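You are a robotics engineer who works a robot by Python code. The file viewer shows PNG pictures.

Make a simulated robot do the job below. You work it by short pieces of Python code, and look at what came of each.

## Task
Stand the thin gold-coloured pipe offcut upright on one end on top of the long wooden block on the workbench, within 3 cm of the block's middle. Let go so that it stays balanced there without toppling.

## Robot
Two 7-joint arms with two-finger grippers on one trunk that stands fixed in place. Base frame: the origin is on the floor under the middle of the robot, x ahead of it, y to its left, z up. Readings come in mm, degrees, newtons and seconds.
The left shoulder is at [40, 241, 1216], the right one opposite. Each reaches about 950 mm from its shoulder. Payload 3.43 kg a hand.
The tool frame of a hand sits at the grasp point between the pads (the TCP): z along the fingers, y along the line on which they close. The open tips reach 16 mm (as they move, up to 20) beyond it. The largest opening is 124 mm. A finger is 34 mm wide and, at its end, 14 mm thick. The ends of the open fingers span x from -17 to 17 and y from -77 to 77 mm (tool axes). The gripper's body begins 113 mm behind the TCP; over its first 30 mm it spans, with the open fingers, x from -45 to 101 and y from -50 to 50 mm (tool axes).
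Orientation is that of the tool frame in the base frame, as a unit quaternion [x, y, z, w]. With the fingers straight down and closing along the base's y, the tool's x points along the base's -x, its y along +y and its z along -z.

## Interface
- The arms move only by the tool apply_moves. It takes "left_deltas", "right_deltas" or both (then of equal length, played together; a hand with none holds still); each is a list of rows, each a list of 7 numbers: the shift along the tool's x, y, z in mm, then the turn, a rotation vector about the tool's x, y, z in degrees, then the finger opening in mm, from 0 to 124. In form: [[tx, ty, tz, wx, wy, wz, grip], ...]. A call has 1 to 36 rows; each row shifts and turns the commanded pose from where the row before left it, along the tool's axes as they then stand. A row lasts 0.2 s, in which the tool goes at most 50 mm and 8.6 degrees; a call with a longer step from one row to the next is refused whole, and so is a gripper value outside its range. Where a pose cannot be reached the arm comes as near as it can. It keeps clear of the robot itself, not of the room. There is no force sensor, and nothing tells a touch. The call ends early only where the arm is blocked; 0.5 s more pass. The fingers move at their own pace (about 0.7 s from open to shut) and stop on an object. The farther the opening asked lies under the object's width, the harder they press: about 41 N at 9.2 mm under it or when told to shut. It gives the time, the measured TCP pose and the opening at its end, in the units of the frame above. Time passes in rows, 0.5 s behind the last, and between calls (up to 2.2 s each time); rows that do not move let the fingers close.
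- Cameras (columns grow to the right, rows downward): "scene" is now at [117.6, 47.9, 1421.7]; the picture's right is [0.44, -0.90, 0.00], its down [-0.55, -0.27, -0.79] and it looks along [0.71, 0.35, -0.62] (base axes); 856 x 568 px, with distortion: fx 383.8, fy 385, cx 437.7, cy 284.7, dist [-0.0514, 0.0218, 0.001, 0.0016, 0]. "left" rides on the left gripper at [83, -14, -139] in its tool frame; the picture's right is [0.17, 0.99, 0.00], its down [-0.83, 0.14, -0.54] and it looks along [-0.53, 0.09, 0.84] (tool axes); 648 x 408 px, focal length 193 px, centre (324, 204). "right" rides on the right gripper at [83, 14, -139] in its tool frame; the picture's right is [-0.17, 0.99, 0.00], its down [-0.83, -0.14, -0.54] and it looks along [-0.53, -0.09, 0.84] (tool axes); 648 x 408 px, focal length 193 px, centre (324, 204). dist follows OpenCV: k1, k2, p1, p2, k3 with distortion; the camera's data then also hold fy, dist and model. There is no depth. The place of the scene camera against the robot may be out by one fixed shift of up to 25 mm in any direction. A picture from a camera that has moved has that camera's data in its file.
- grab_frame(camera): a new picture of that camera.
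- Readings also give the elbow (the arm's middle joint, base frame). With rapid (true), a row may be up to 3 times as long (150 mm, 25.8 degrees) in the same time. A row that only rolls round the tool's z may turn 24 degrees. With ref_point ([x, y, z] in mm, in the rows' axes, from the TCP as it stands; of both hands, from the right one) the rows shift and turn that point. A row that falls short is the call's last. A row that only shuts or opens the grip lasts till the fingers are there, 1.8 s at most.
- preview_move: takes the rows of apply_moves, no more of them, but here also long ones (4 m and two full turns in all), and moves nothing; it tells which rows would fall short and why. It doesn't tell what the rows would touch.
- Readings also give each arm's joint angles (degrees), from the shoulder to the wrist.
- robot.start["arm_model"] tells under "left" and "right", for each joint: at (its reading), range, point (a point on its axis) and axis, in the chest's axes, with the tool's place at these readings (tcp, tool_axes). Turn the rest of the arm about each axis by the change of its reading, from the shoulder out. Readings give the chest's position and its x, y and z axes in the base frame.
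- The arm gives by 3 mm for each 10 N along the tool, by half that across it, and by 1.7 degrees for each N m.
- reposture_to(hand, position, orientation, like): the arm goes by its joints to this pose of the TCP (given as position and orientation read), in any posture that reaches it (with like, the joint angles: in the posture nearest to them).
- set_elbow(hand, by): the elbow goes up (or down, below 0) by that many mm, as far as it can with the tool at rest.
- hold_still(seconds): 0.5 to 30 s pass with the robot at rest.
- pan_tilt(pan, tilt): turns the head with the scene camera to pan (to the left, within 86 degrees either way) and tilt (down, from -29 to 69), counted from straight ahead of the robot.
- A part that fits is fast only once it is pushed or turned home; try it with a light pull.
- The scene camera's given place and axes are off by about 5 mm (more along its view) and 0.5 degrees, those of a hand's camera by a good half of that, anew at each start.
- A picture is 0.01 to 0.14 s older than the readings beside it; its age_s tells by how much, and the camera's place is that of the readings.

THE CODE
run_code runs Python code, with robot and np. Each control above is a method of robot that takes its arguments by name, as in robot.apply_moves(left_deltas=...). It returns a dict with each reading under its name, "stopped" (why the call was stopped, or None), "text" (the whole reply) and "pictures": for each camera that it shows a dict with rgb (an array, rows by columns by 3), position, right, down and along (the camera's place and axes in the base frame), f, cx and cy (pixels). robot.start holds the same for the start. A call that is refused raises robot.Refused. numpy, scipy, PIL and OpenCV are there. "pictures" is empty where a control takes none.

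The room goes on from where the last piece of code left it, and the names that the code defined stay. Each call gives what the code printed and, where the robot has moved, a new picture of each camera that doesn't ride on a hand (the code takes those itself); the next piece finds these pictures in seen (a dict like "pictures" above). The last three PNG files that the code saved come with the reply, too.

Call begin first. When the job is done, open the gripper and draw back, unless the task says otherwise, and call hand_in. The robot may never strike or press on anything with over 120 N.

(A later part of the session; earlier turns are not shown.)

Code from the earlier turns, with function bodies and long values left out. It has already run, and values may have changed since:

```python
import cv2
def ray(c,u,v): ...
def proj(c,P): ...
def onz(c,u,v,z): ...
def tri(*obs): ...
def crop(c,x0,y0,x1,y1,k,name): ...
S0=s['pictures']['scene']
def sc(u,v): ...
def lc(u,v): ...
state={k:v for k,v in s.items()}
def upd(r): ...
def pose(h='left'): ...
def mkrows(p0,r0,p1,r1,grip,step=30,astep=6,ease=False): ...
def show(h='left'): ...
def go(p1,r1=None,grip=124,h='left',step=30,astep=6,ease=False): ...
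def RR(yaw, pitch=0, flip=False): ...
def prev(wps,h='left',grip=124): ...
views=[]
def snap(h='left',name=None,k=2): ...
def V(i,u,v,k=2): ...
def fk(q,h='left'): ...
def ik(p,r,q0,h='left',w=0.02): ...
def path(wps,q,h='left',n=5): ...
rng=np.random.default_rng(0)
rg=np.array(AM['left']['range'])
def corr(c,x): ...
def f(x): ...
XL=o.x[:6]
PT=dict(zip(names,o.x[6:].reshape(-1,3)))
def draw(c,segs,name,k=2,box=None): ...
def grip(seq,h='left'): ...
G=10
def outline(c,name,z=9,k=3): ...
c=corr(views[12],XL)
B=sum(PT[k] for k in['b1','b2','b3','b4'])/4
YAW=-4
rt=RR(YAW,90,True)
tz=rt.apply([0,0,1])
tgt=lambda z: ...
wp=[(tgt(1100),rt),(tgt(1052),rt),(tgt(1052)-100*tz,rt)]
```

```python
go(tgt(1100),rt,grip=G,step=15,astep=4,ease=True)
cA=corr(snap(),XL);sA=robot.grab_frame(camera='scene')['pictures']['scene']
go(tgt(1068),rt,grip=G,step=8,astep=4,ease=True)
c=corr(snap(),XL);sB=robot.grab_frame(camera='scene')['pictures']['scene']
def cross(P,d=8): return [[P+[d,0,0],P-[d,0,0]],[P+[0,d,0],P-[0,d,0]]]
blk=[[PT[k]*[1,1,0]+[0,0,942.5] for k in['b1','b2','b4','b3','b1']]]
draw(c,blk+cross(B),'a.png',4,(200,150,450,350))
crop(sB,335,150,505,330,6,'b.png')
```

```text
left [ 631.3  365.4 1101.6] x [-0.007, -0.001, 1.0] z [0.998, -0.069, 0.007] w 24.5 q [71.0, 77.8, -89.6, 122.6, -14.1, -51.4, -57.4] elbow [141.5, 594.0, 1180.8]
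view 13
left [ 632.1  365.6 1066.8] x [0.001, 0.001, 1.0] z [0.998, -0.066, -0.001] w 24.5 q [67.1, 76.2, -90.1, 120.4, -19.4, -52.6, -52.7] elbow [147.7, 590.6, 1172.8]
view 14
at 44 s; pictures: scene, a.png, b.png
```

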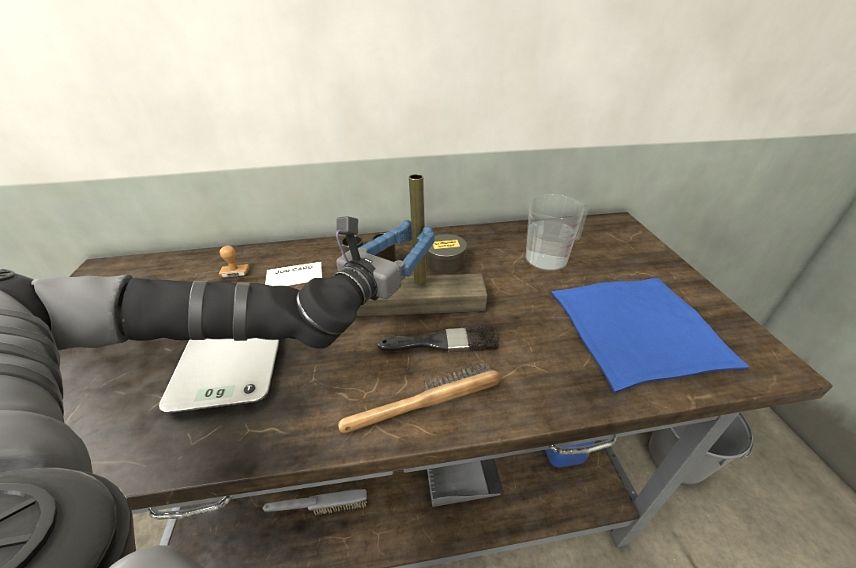

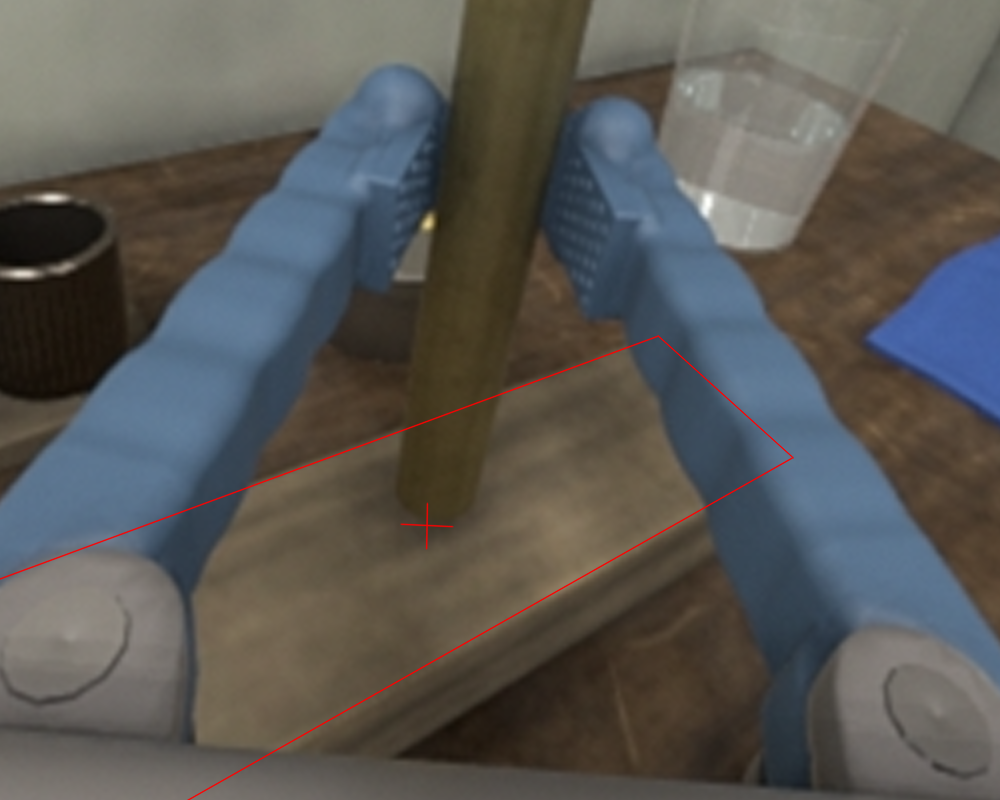

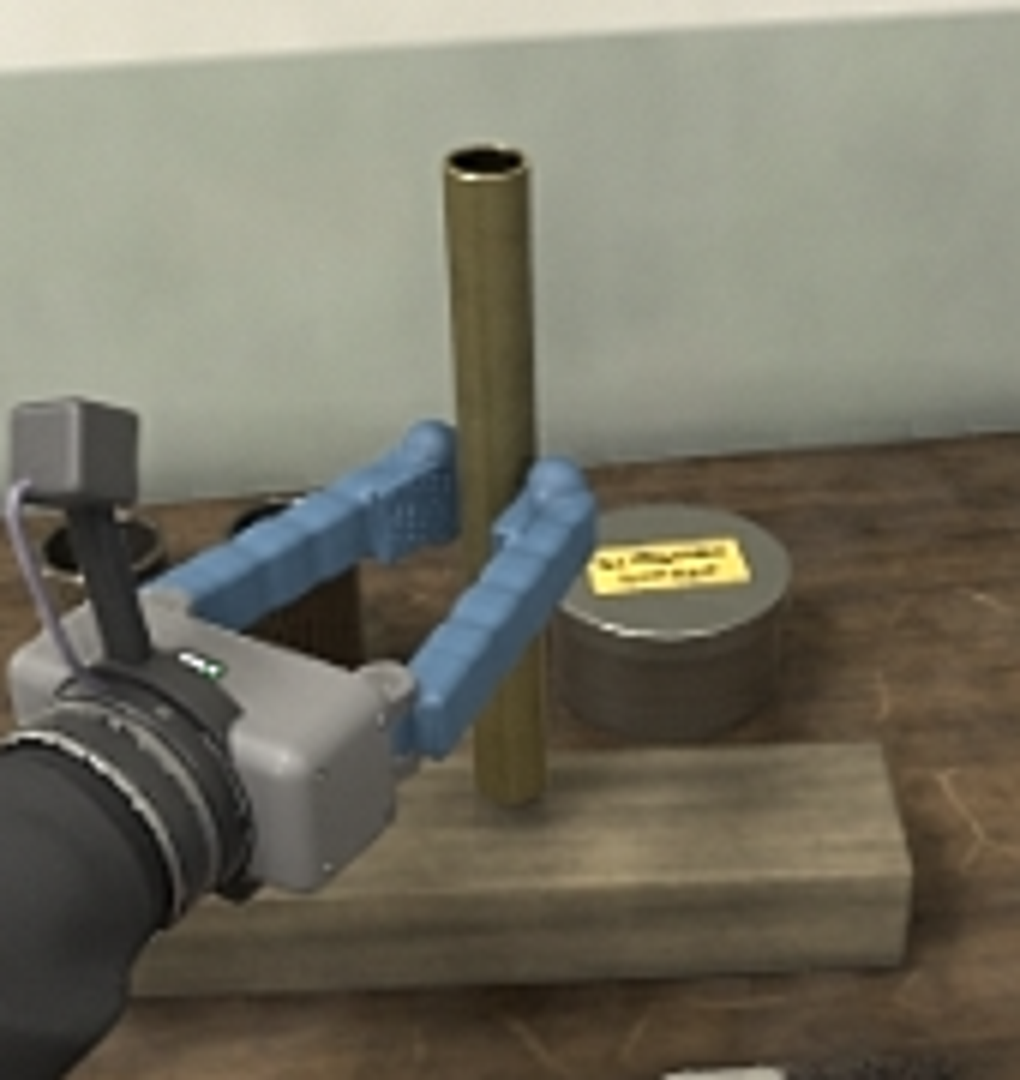

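```python
def plane(c,a,b):
    n=np.cross(ray(c,*a)[1],ray(c,*b)[1]);return n/np.linalg.norm(n)
n1=plane(sB,(335+487/6-.5,150+162/6-.5),(335+510/6-.5,150+790/6-.5))
n2=plane(c,(180+522/3-.5,97/3-.5),(200+436/4-.5,150+497/4-.5))
ax=np.cross(n1,n2);ax/=np.linalg.norm(ax)*np.sign(ax[2])
print('tilt',np.degrees(np.arcsin(n1[2])),np.degrees(np.arcsin(n2[2])),np.degrees(ax[:2]))
def gray(c): return cv2.cvtColor(c['rgb'],cv2.COLOR_RGB2GRAY).astype(np.float32)
def shift(c0,c1,box,init=(0,0)):
    x0,y0,x1,y1=box;W=np.array([[1,0,x0+init[0]],[0,1,y0+init[1]]],np.float32)
    try:
        _,W=cv2.findTransformECC(gray(c0)[y0:y1,x0:x1].copy(),gray(c1),W,cv2.MOTION_TRANSLATION,(3,100,1e-6),None,3)
    except cv2.error: return np.array([np.nan]*2)
    return W[:,2]-[x0,y0]
def rel(d,g=None,n=2):
    p,r=pose();dt=r.inv().apply(d)/n
    return upd(robot.apply_moves(left_deltas=[[*map(float,dt),0,0,0,G if g is None else g]]*n+[[0,0,0,0,0,0,G if g is None else g]]))
cB=c;cmd=0;last=np.zeros(2);last2=np.zeros(2)
def stepdown(dz):
    global cmd,last,last2,sN,cN
    r=rel([0,0,-dz]);cmd+=dz
    sN=robot.grab_frame(camera='scene')['pictures']['scene'];cN=robot.grab_frame(camera='left')['pictures']['left']
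    last=shift(sB,sN,(403,168,430,196),last);last2=shift(cB,cN,(420,200,470,245),last2)
    print(cmd,state['left_position'],pose()[1].apply([1,0,0]).round(4).tolist(),'top',last,'bg',last2,'inhand',shift(cB,cN,(325,15,385,60)),r['stopped'])
for dz in (3,3,2,2,1,1): stepdown(dz)
crop(sN,385,240,465,320,12,'b.png');crop(cN,270,230,350,310,12,'a.png')
```

```text
tilt -0.049623291012214486 -0.18255620541472214 [0.18 0.16]
3 [631.0, 363.0, 1065.3] [0.0015, 0.0028, 1.0] top [-0.04  1.98] bg [ 0.57 -1.26] inhand [-0.03  0.03] None
6 [631.6, 363.4, 1061.4] [0.003, 0.0041, 1.0] top [-0.08  3.94] bg [ 1.32 -2.38] inhand [-0.02  0.05] None
8 [631.8, 364.1, 1060.0] [0.003, 0.0041, 1.0] top [-0.13  4.64] bg [ 1.64 -2.68] inhand [0.03 0.06] None
10 [630.4, 364.2, 1057.7] [0.0, 0.0014, 1.0] top [-0.06  5.56] bg [ 2.15 -3.29] inhand [-0.01  0.06] None
11 [632.4, 364.0, 1056.0] [0.0, 0.0014, 1.0] top [-0.11  6.33] bg [ 2.56 -3.78] inhand [-0.02  0.05] None
12 [630.7, 365.0, 1055.1] [0.003, 0.0041, 1.0] top [-0.15  6.61] bg [ 2.72 -3.96] inhand [-0.02  0.04] None
at 49 s; pictures: scene, b.png, a.png
```

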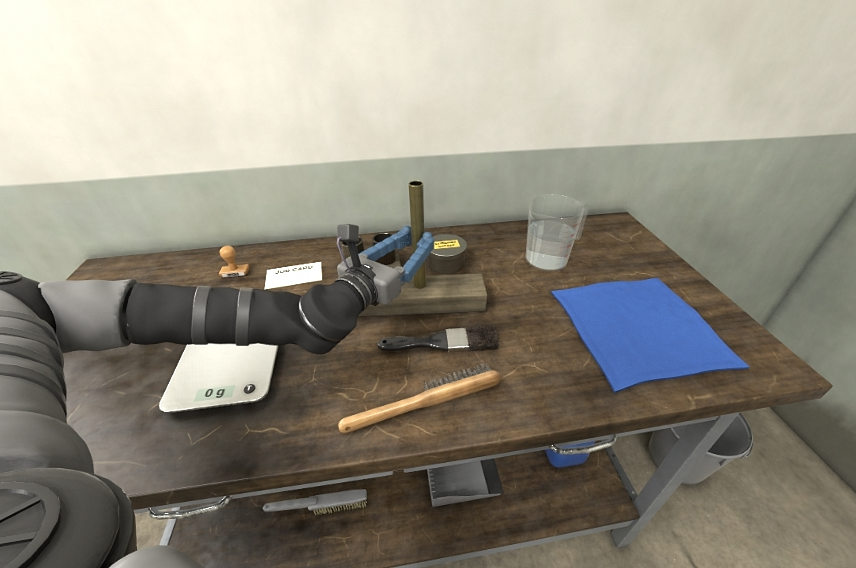

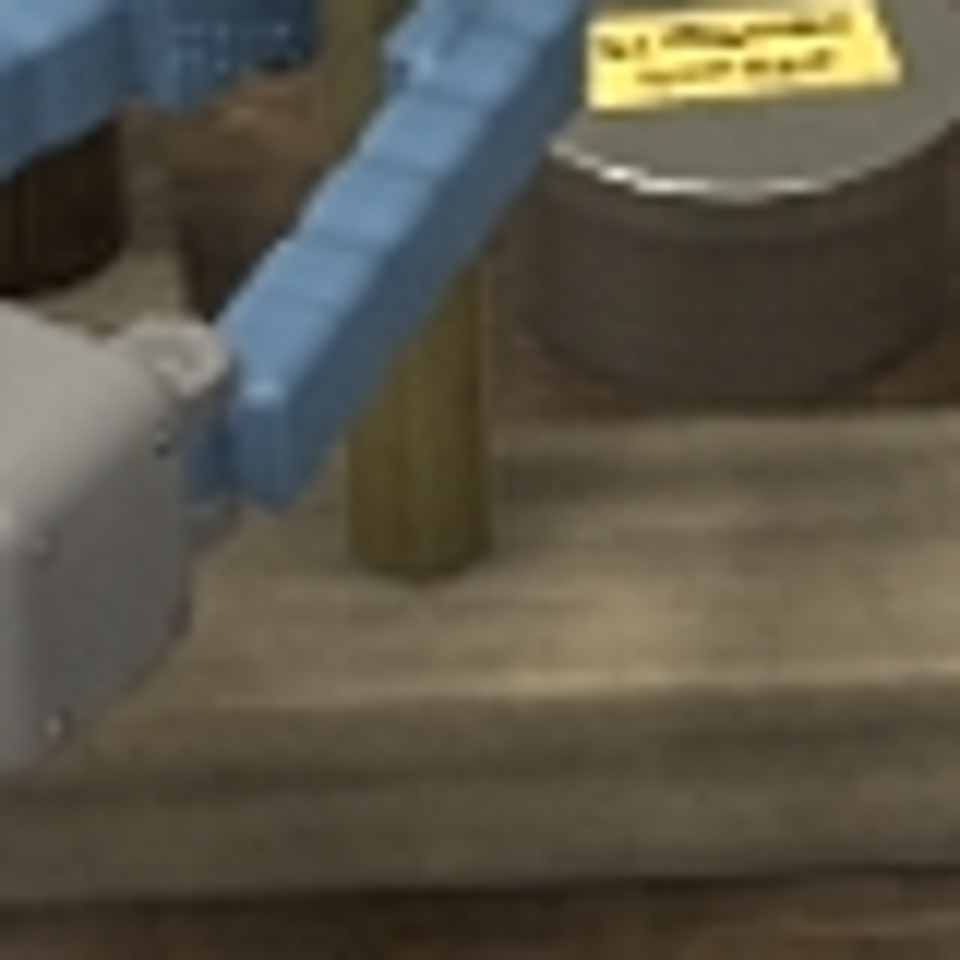

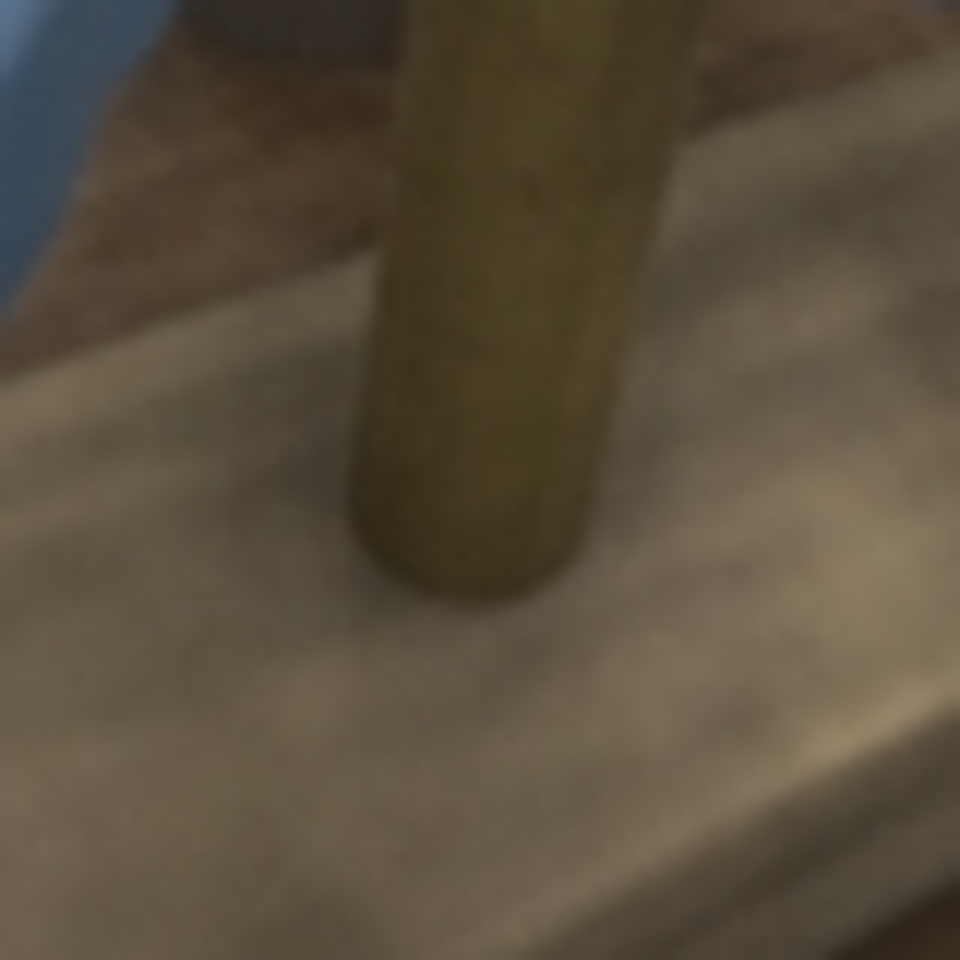

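```python
for dz in (1,1,1): stepdown(dz)
crop(cN,270,230,350,310,12,'a.png')
```

```text
13 [633.1, 364.3, 1054.7] [0.0, 0.0, 1.0] top [0.44 7.03] bg [ 3.12 -4.12] inhand [-0.02  0.04] None
14 [633.0, 364.3, 1054.7] [0.0014, -0.0, 1.0] top [0.4  7.08] bg [ 3.03 -4.09] inhand [-0.    0.05] None
15 [632.9, 364.2, 1054.7] [0.0, 0.0, 1.0] top [0.42 7.16] bg [ 3.05 -4.09] inhand [-0.    0.05] None
at 51 s; pictures: scene, a.png
```

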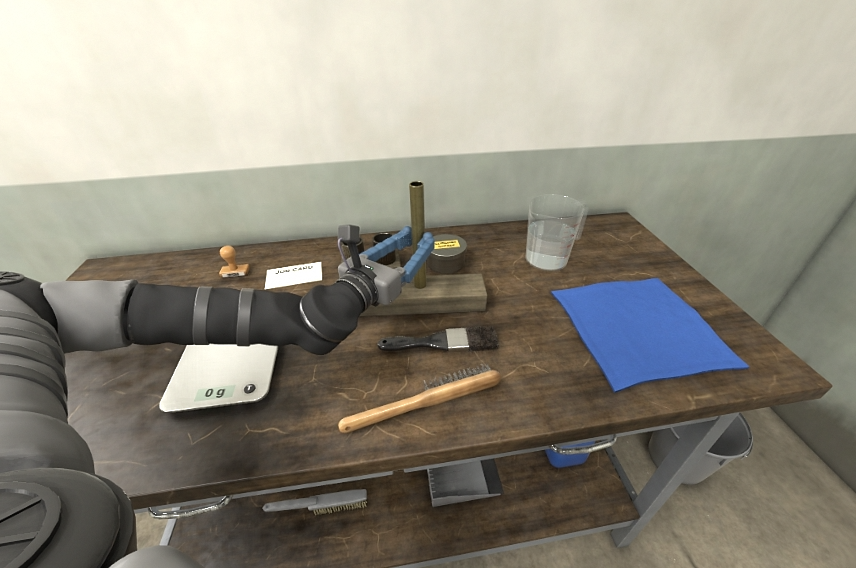

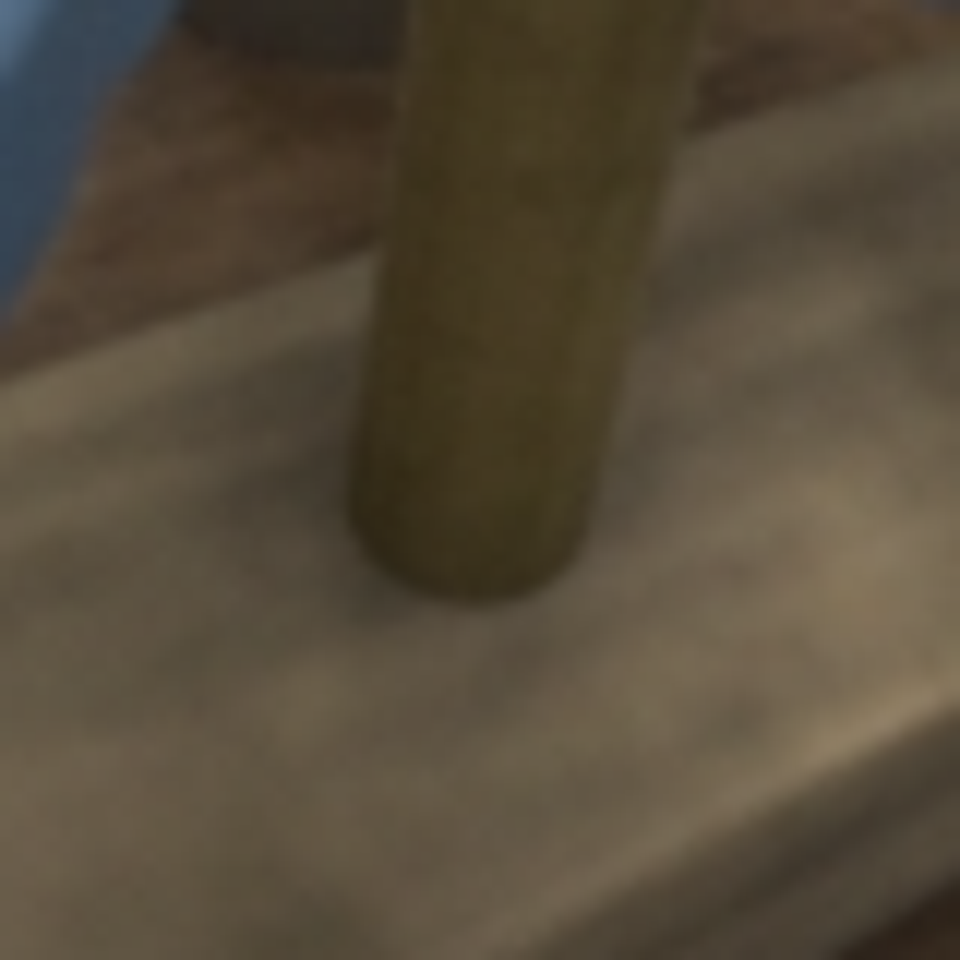

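```python
stepdown(-1.3)
def look():
    global sN,cN,last
    sN=robot.grab_frame(camera='scene')['pictures']['scene'];cN=robot.grab_frame(camera='left')['pictures']['left']
    last=shift(sB,sN,(403,168,430,196),last);print('top',last,'inhand',shift(cB,cN,(325,15,385,60)))
grip([18,18,18]);look()
grip([22,22,22]);look()
grip([26,26,26]);look()
grip([30,30,30]);look()
crop(cN,200,0,450,330,3,'a.png');crop(sN,335,150,505,330,6,'b.png')
```

```text
13.7 [632.9, 364.3, 1054.7] [-0.0015, -0.0014, 1.0] top [0.38 7.14] bg [ 3.01 -4.03] inhand [-0.03  0.05] None
left [ 632.9  364.2 1054.7] x [0.0, 0.0, 1.0] z [0.998, -0.065, 0.0] w 24.5 q [65.4, 75.5, -90.2, 119.4, -21.8, -53.4, -50.8] elbow [149.9, 588.8, 1166.5]
top [0.33 7.15] inhand [0.02 0.09]
left [ 632.8  364.2 1054.7] x [-0.001, -0.001, 1.0] z [0.998, -0.064, 0.001] w 24.5 q [65.3, 75.5, -90.2, 119.4, -21.8, -53.4, -50.8] elbow [149.9, 588.8, 1166.5]
top [0.35 7.13] inhand [-0.04  0.06]
left [ 631.7  364.2 1053.6] x [0.0, 0.0, 1.0] z [0.998, -0.065, 0.0] w 25.8 q [65.2, 75.5, -90.2, 119.3, -21.9, -53.4, -50.7] elbow [150.4, 585.0, 1165.6]
top [0.38 7.08] inhand [ 0.82 -3.61]
left [ 631.7  364.3 1053.7] x [0.0, 0.0, 1.0] z [0.998, -0.065, 0.0] w 29.4 q [65.2, 75.5, -90.2, 119.3, -21.9, -53.4, -50.7] elbow [150.4, 585.0, 1165.6]
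top [0.37 7.06] inhand [ 0.91 -3.43]
at 56 s; pictures: scene, a.png, b.png
```

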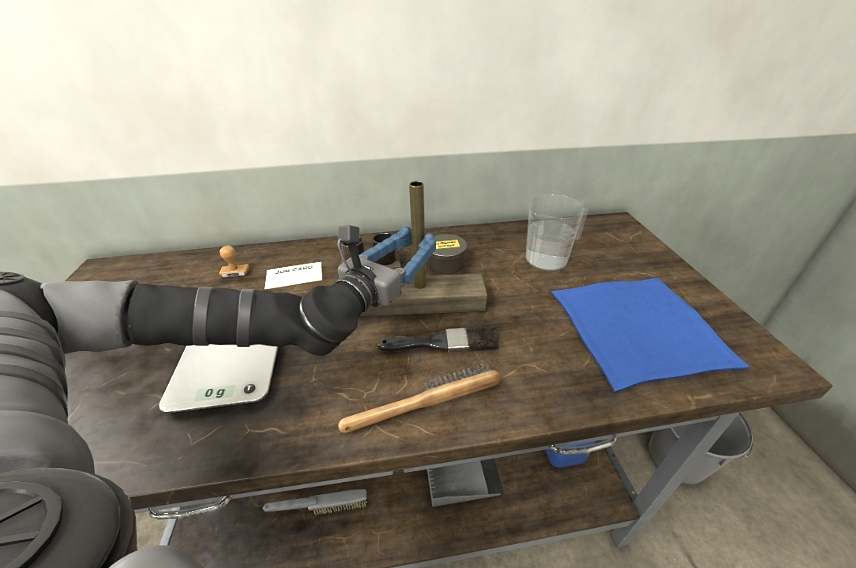

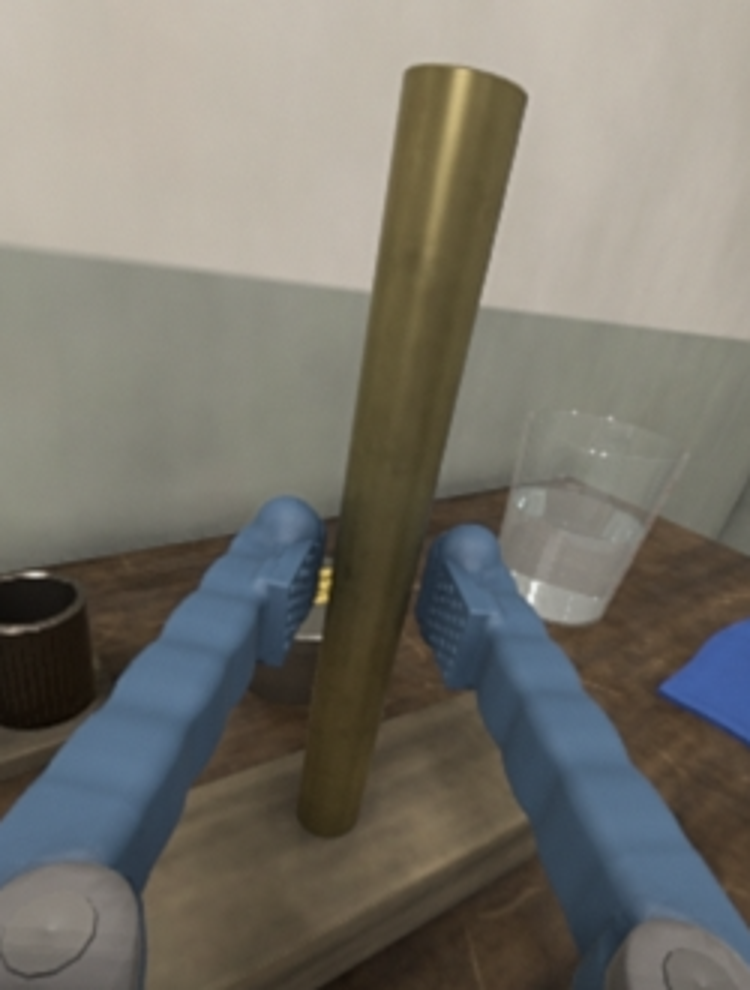

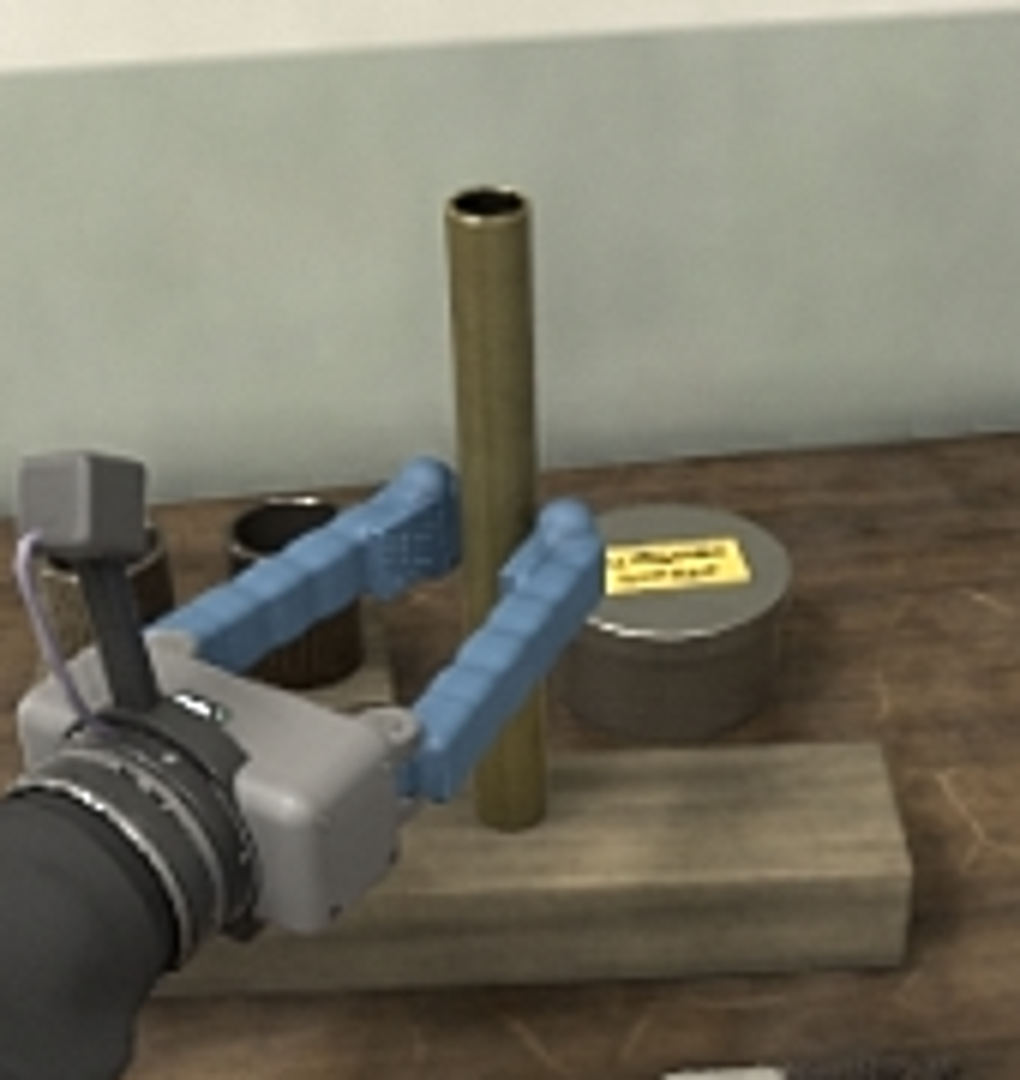

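```python
grip([36,44,54,66,80,95,110,110])
p,r=pose()
wp=[(p-80*tz,r),(p-120*tz+[0,40,90],r)]
prev(wp,grip=110)
go(wp[0][0],r,grip=110,step=15,ease=True);c1=corr(snap(),XL)
draw(c1,blk+cross(B),'a.png',2)
look()
```

```text
left [ 631.7  364.3 1053.7] x [0.0, 0.0, 1.0] z [0.998, -0.065, 0.0] w 109.6 q [65.2, 75.5, -90.2, 119.3, -21.9, -53.4, -50.7] elbow [150.4, 585.0, 1165.6]
every row is in reach
left [ 551.9  370.3 1054. ] x [-0.0, 0.0, 1.0] z [0.998, -0.068, -0.0] w 109.6 q [59.8, 85.5, -90.9, 131.6, -26.4, -58.7, -46.4] elbow [89.7, 603.9, 1186.3]
view 15
top [0.39 7.11] inhand [-10.36  19.35]
at 62 s; pictures: scene, a.png
```

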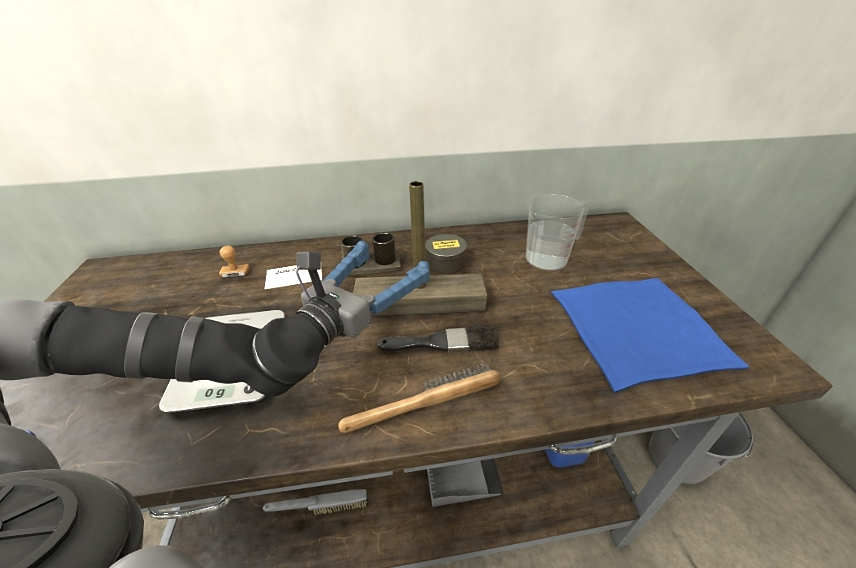

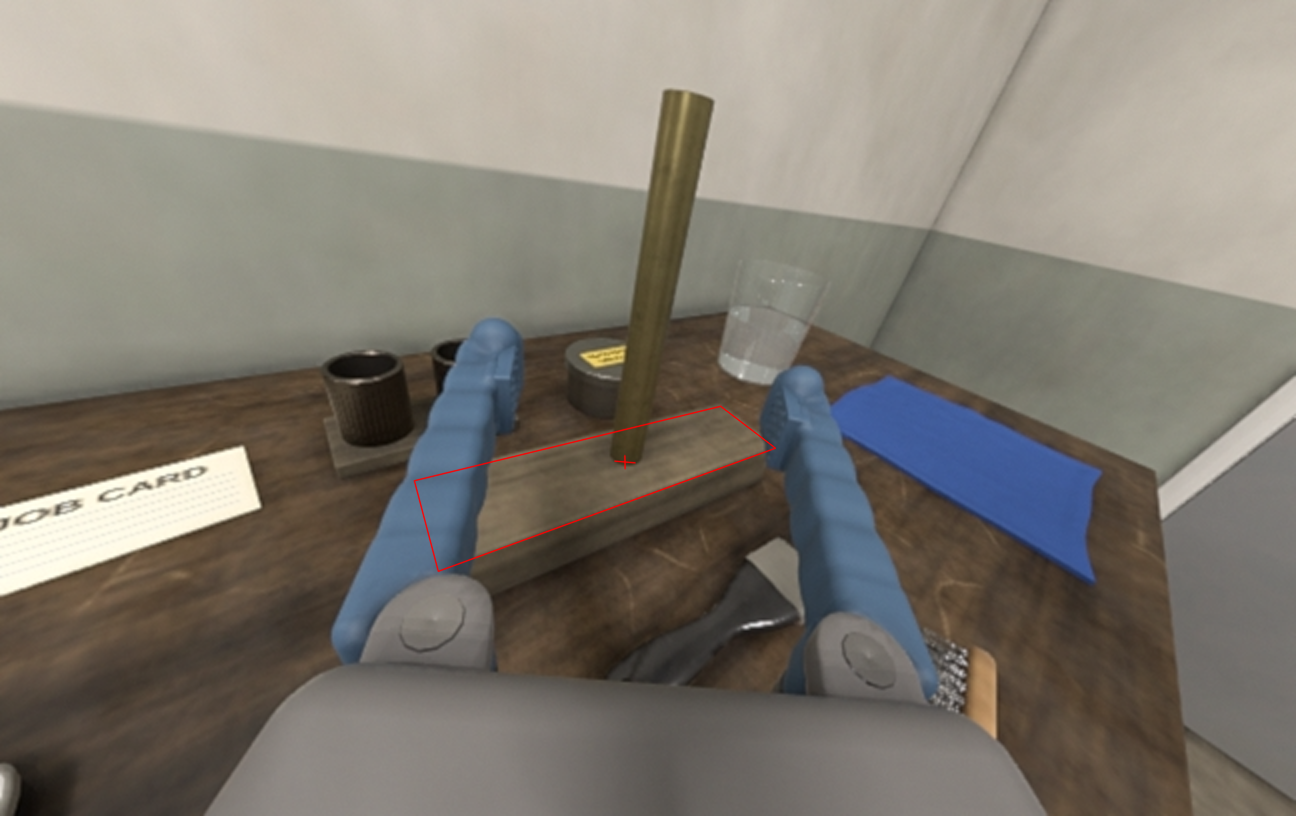

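```python
wp=[(np.array([500,480,1150.]),r)]
prev(wp,grip=110)
go(wp[0][0],r,grip=110,step=20,ease=True)
upd(robot.hold_still(seconds=5))
sN=robot.grab_frame(camera='scene')['pictures']['scene']
print('top',shift(sB,sN,(403,168,430,196),(0.4,7.1)))
cs=np.array([onz(S0,320+u/4-.5,170+v/4-.5,943) for u,v in[(143,434),(645,416),(126,521),(668,492)]])
foot=onz(sN,335+512/6-.5,150+814/6-.5,943)
print('foot - block middle',foot-cs.mean(0))
for n,b in dict(block=(440,272,492,315),brush=(375,325,500,355),wire=(335,365,505,435),cloth=(640,275,750,385),jug=(520,190,590,272)).items(): print(n,shift(S0,sN,b))
crop(sN,320,160,520,340,5,'b.png')
```

```text
every row is in reach
left [ 500.3  480.4 1148.4] x [0.0, 0.001, 1.0] z [0.998, -0.066, 0.0] w 109.6 q [68.6, 109.6, -86.7, 132.3, -37.4, -30.5, -40.3] elbow [-47.1, 599.4, 1250.9]
top [0.35 7.07]
foot - block middle [ 2.   -1.17  0.  ]
block [0.07 0.29]
brush [-0.01 -0.04]
wire [-0.12 -0.03]
cloth [-0.03  0.01]
jug [0.01 0.01]
at 70 s; pictures: scene, b.png
```

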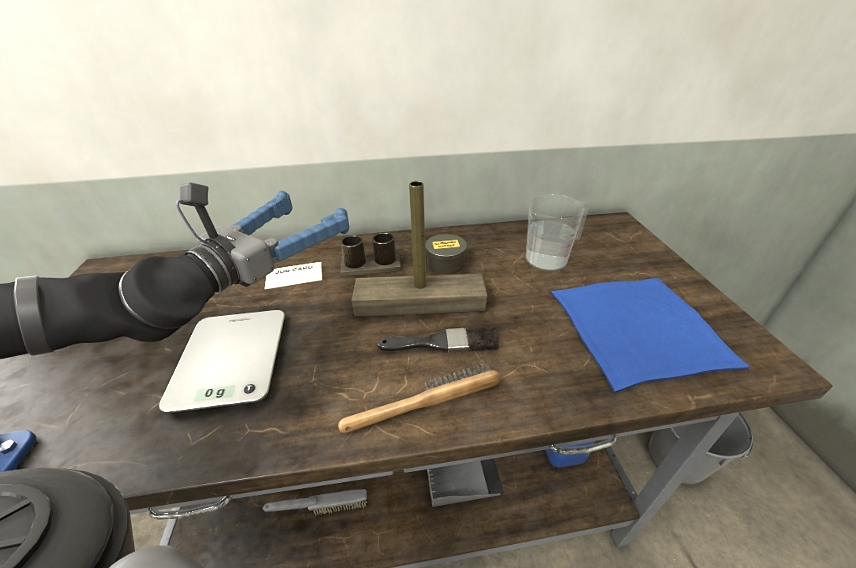

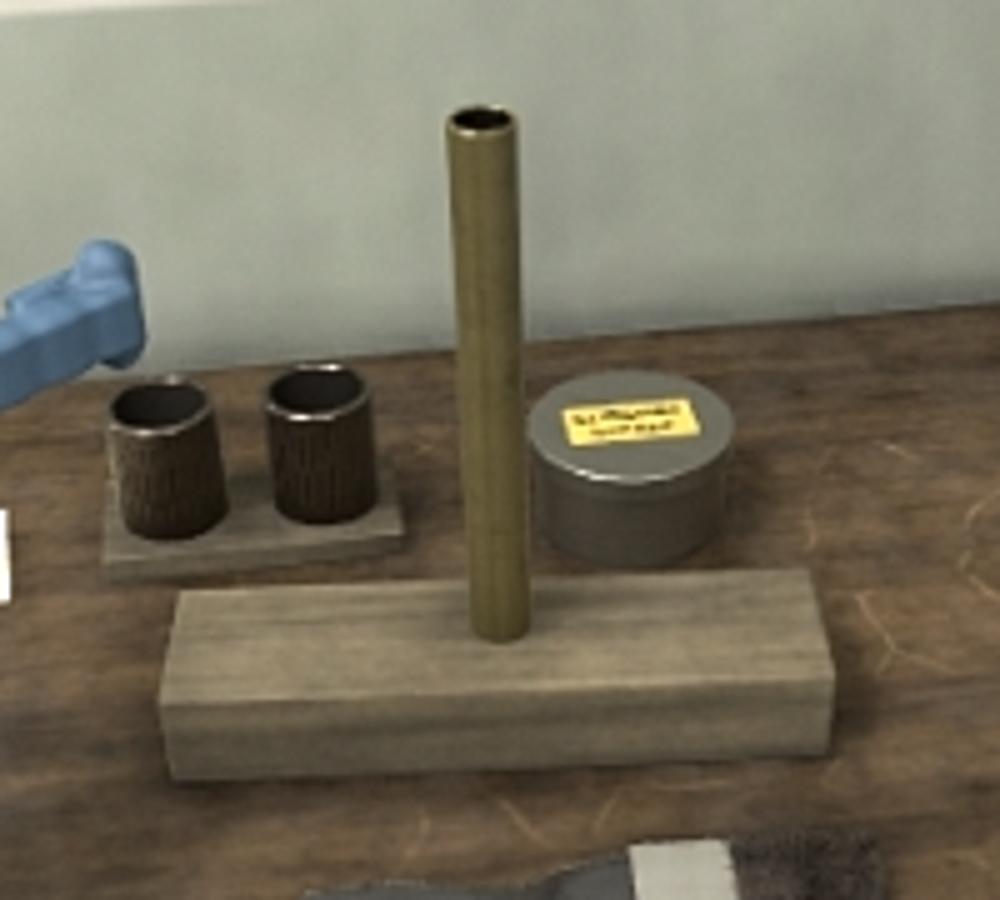

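Request:
hand_in()

```text
Handed in.
```

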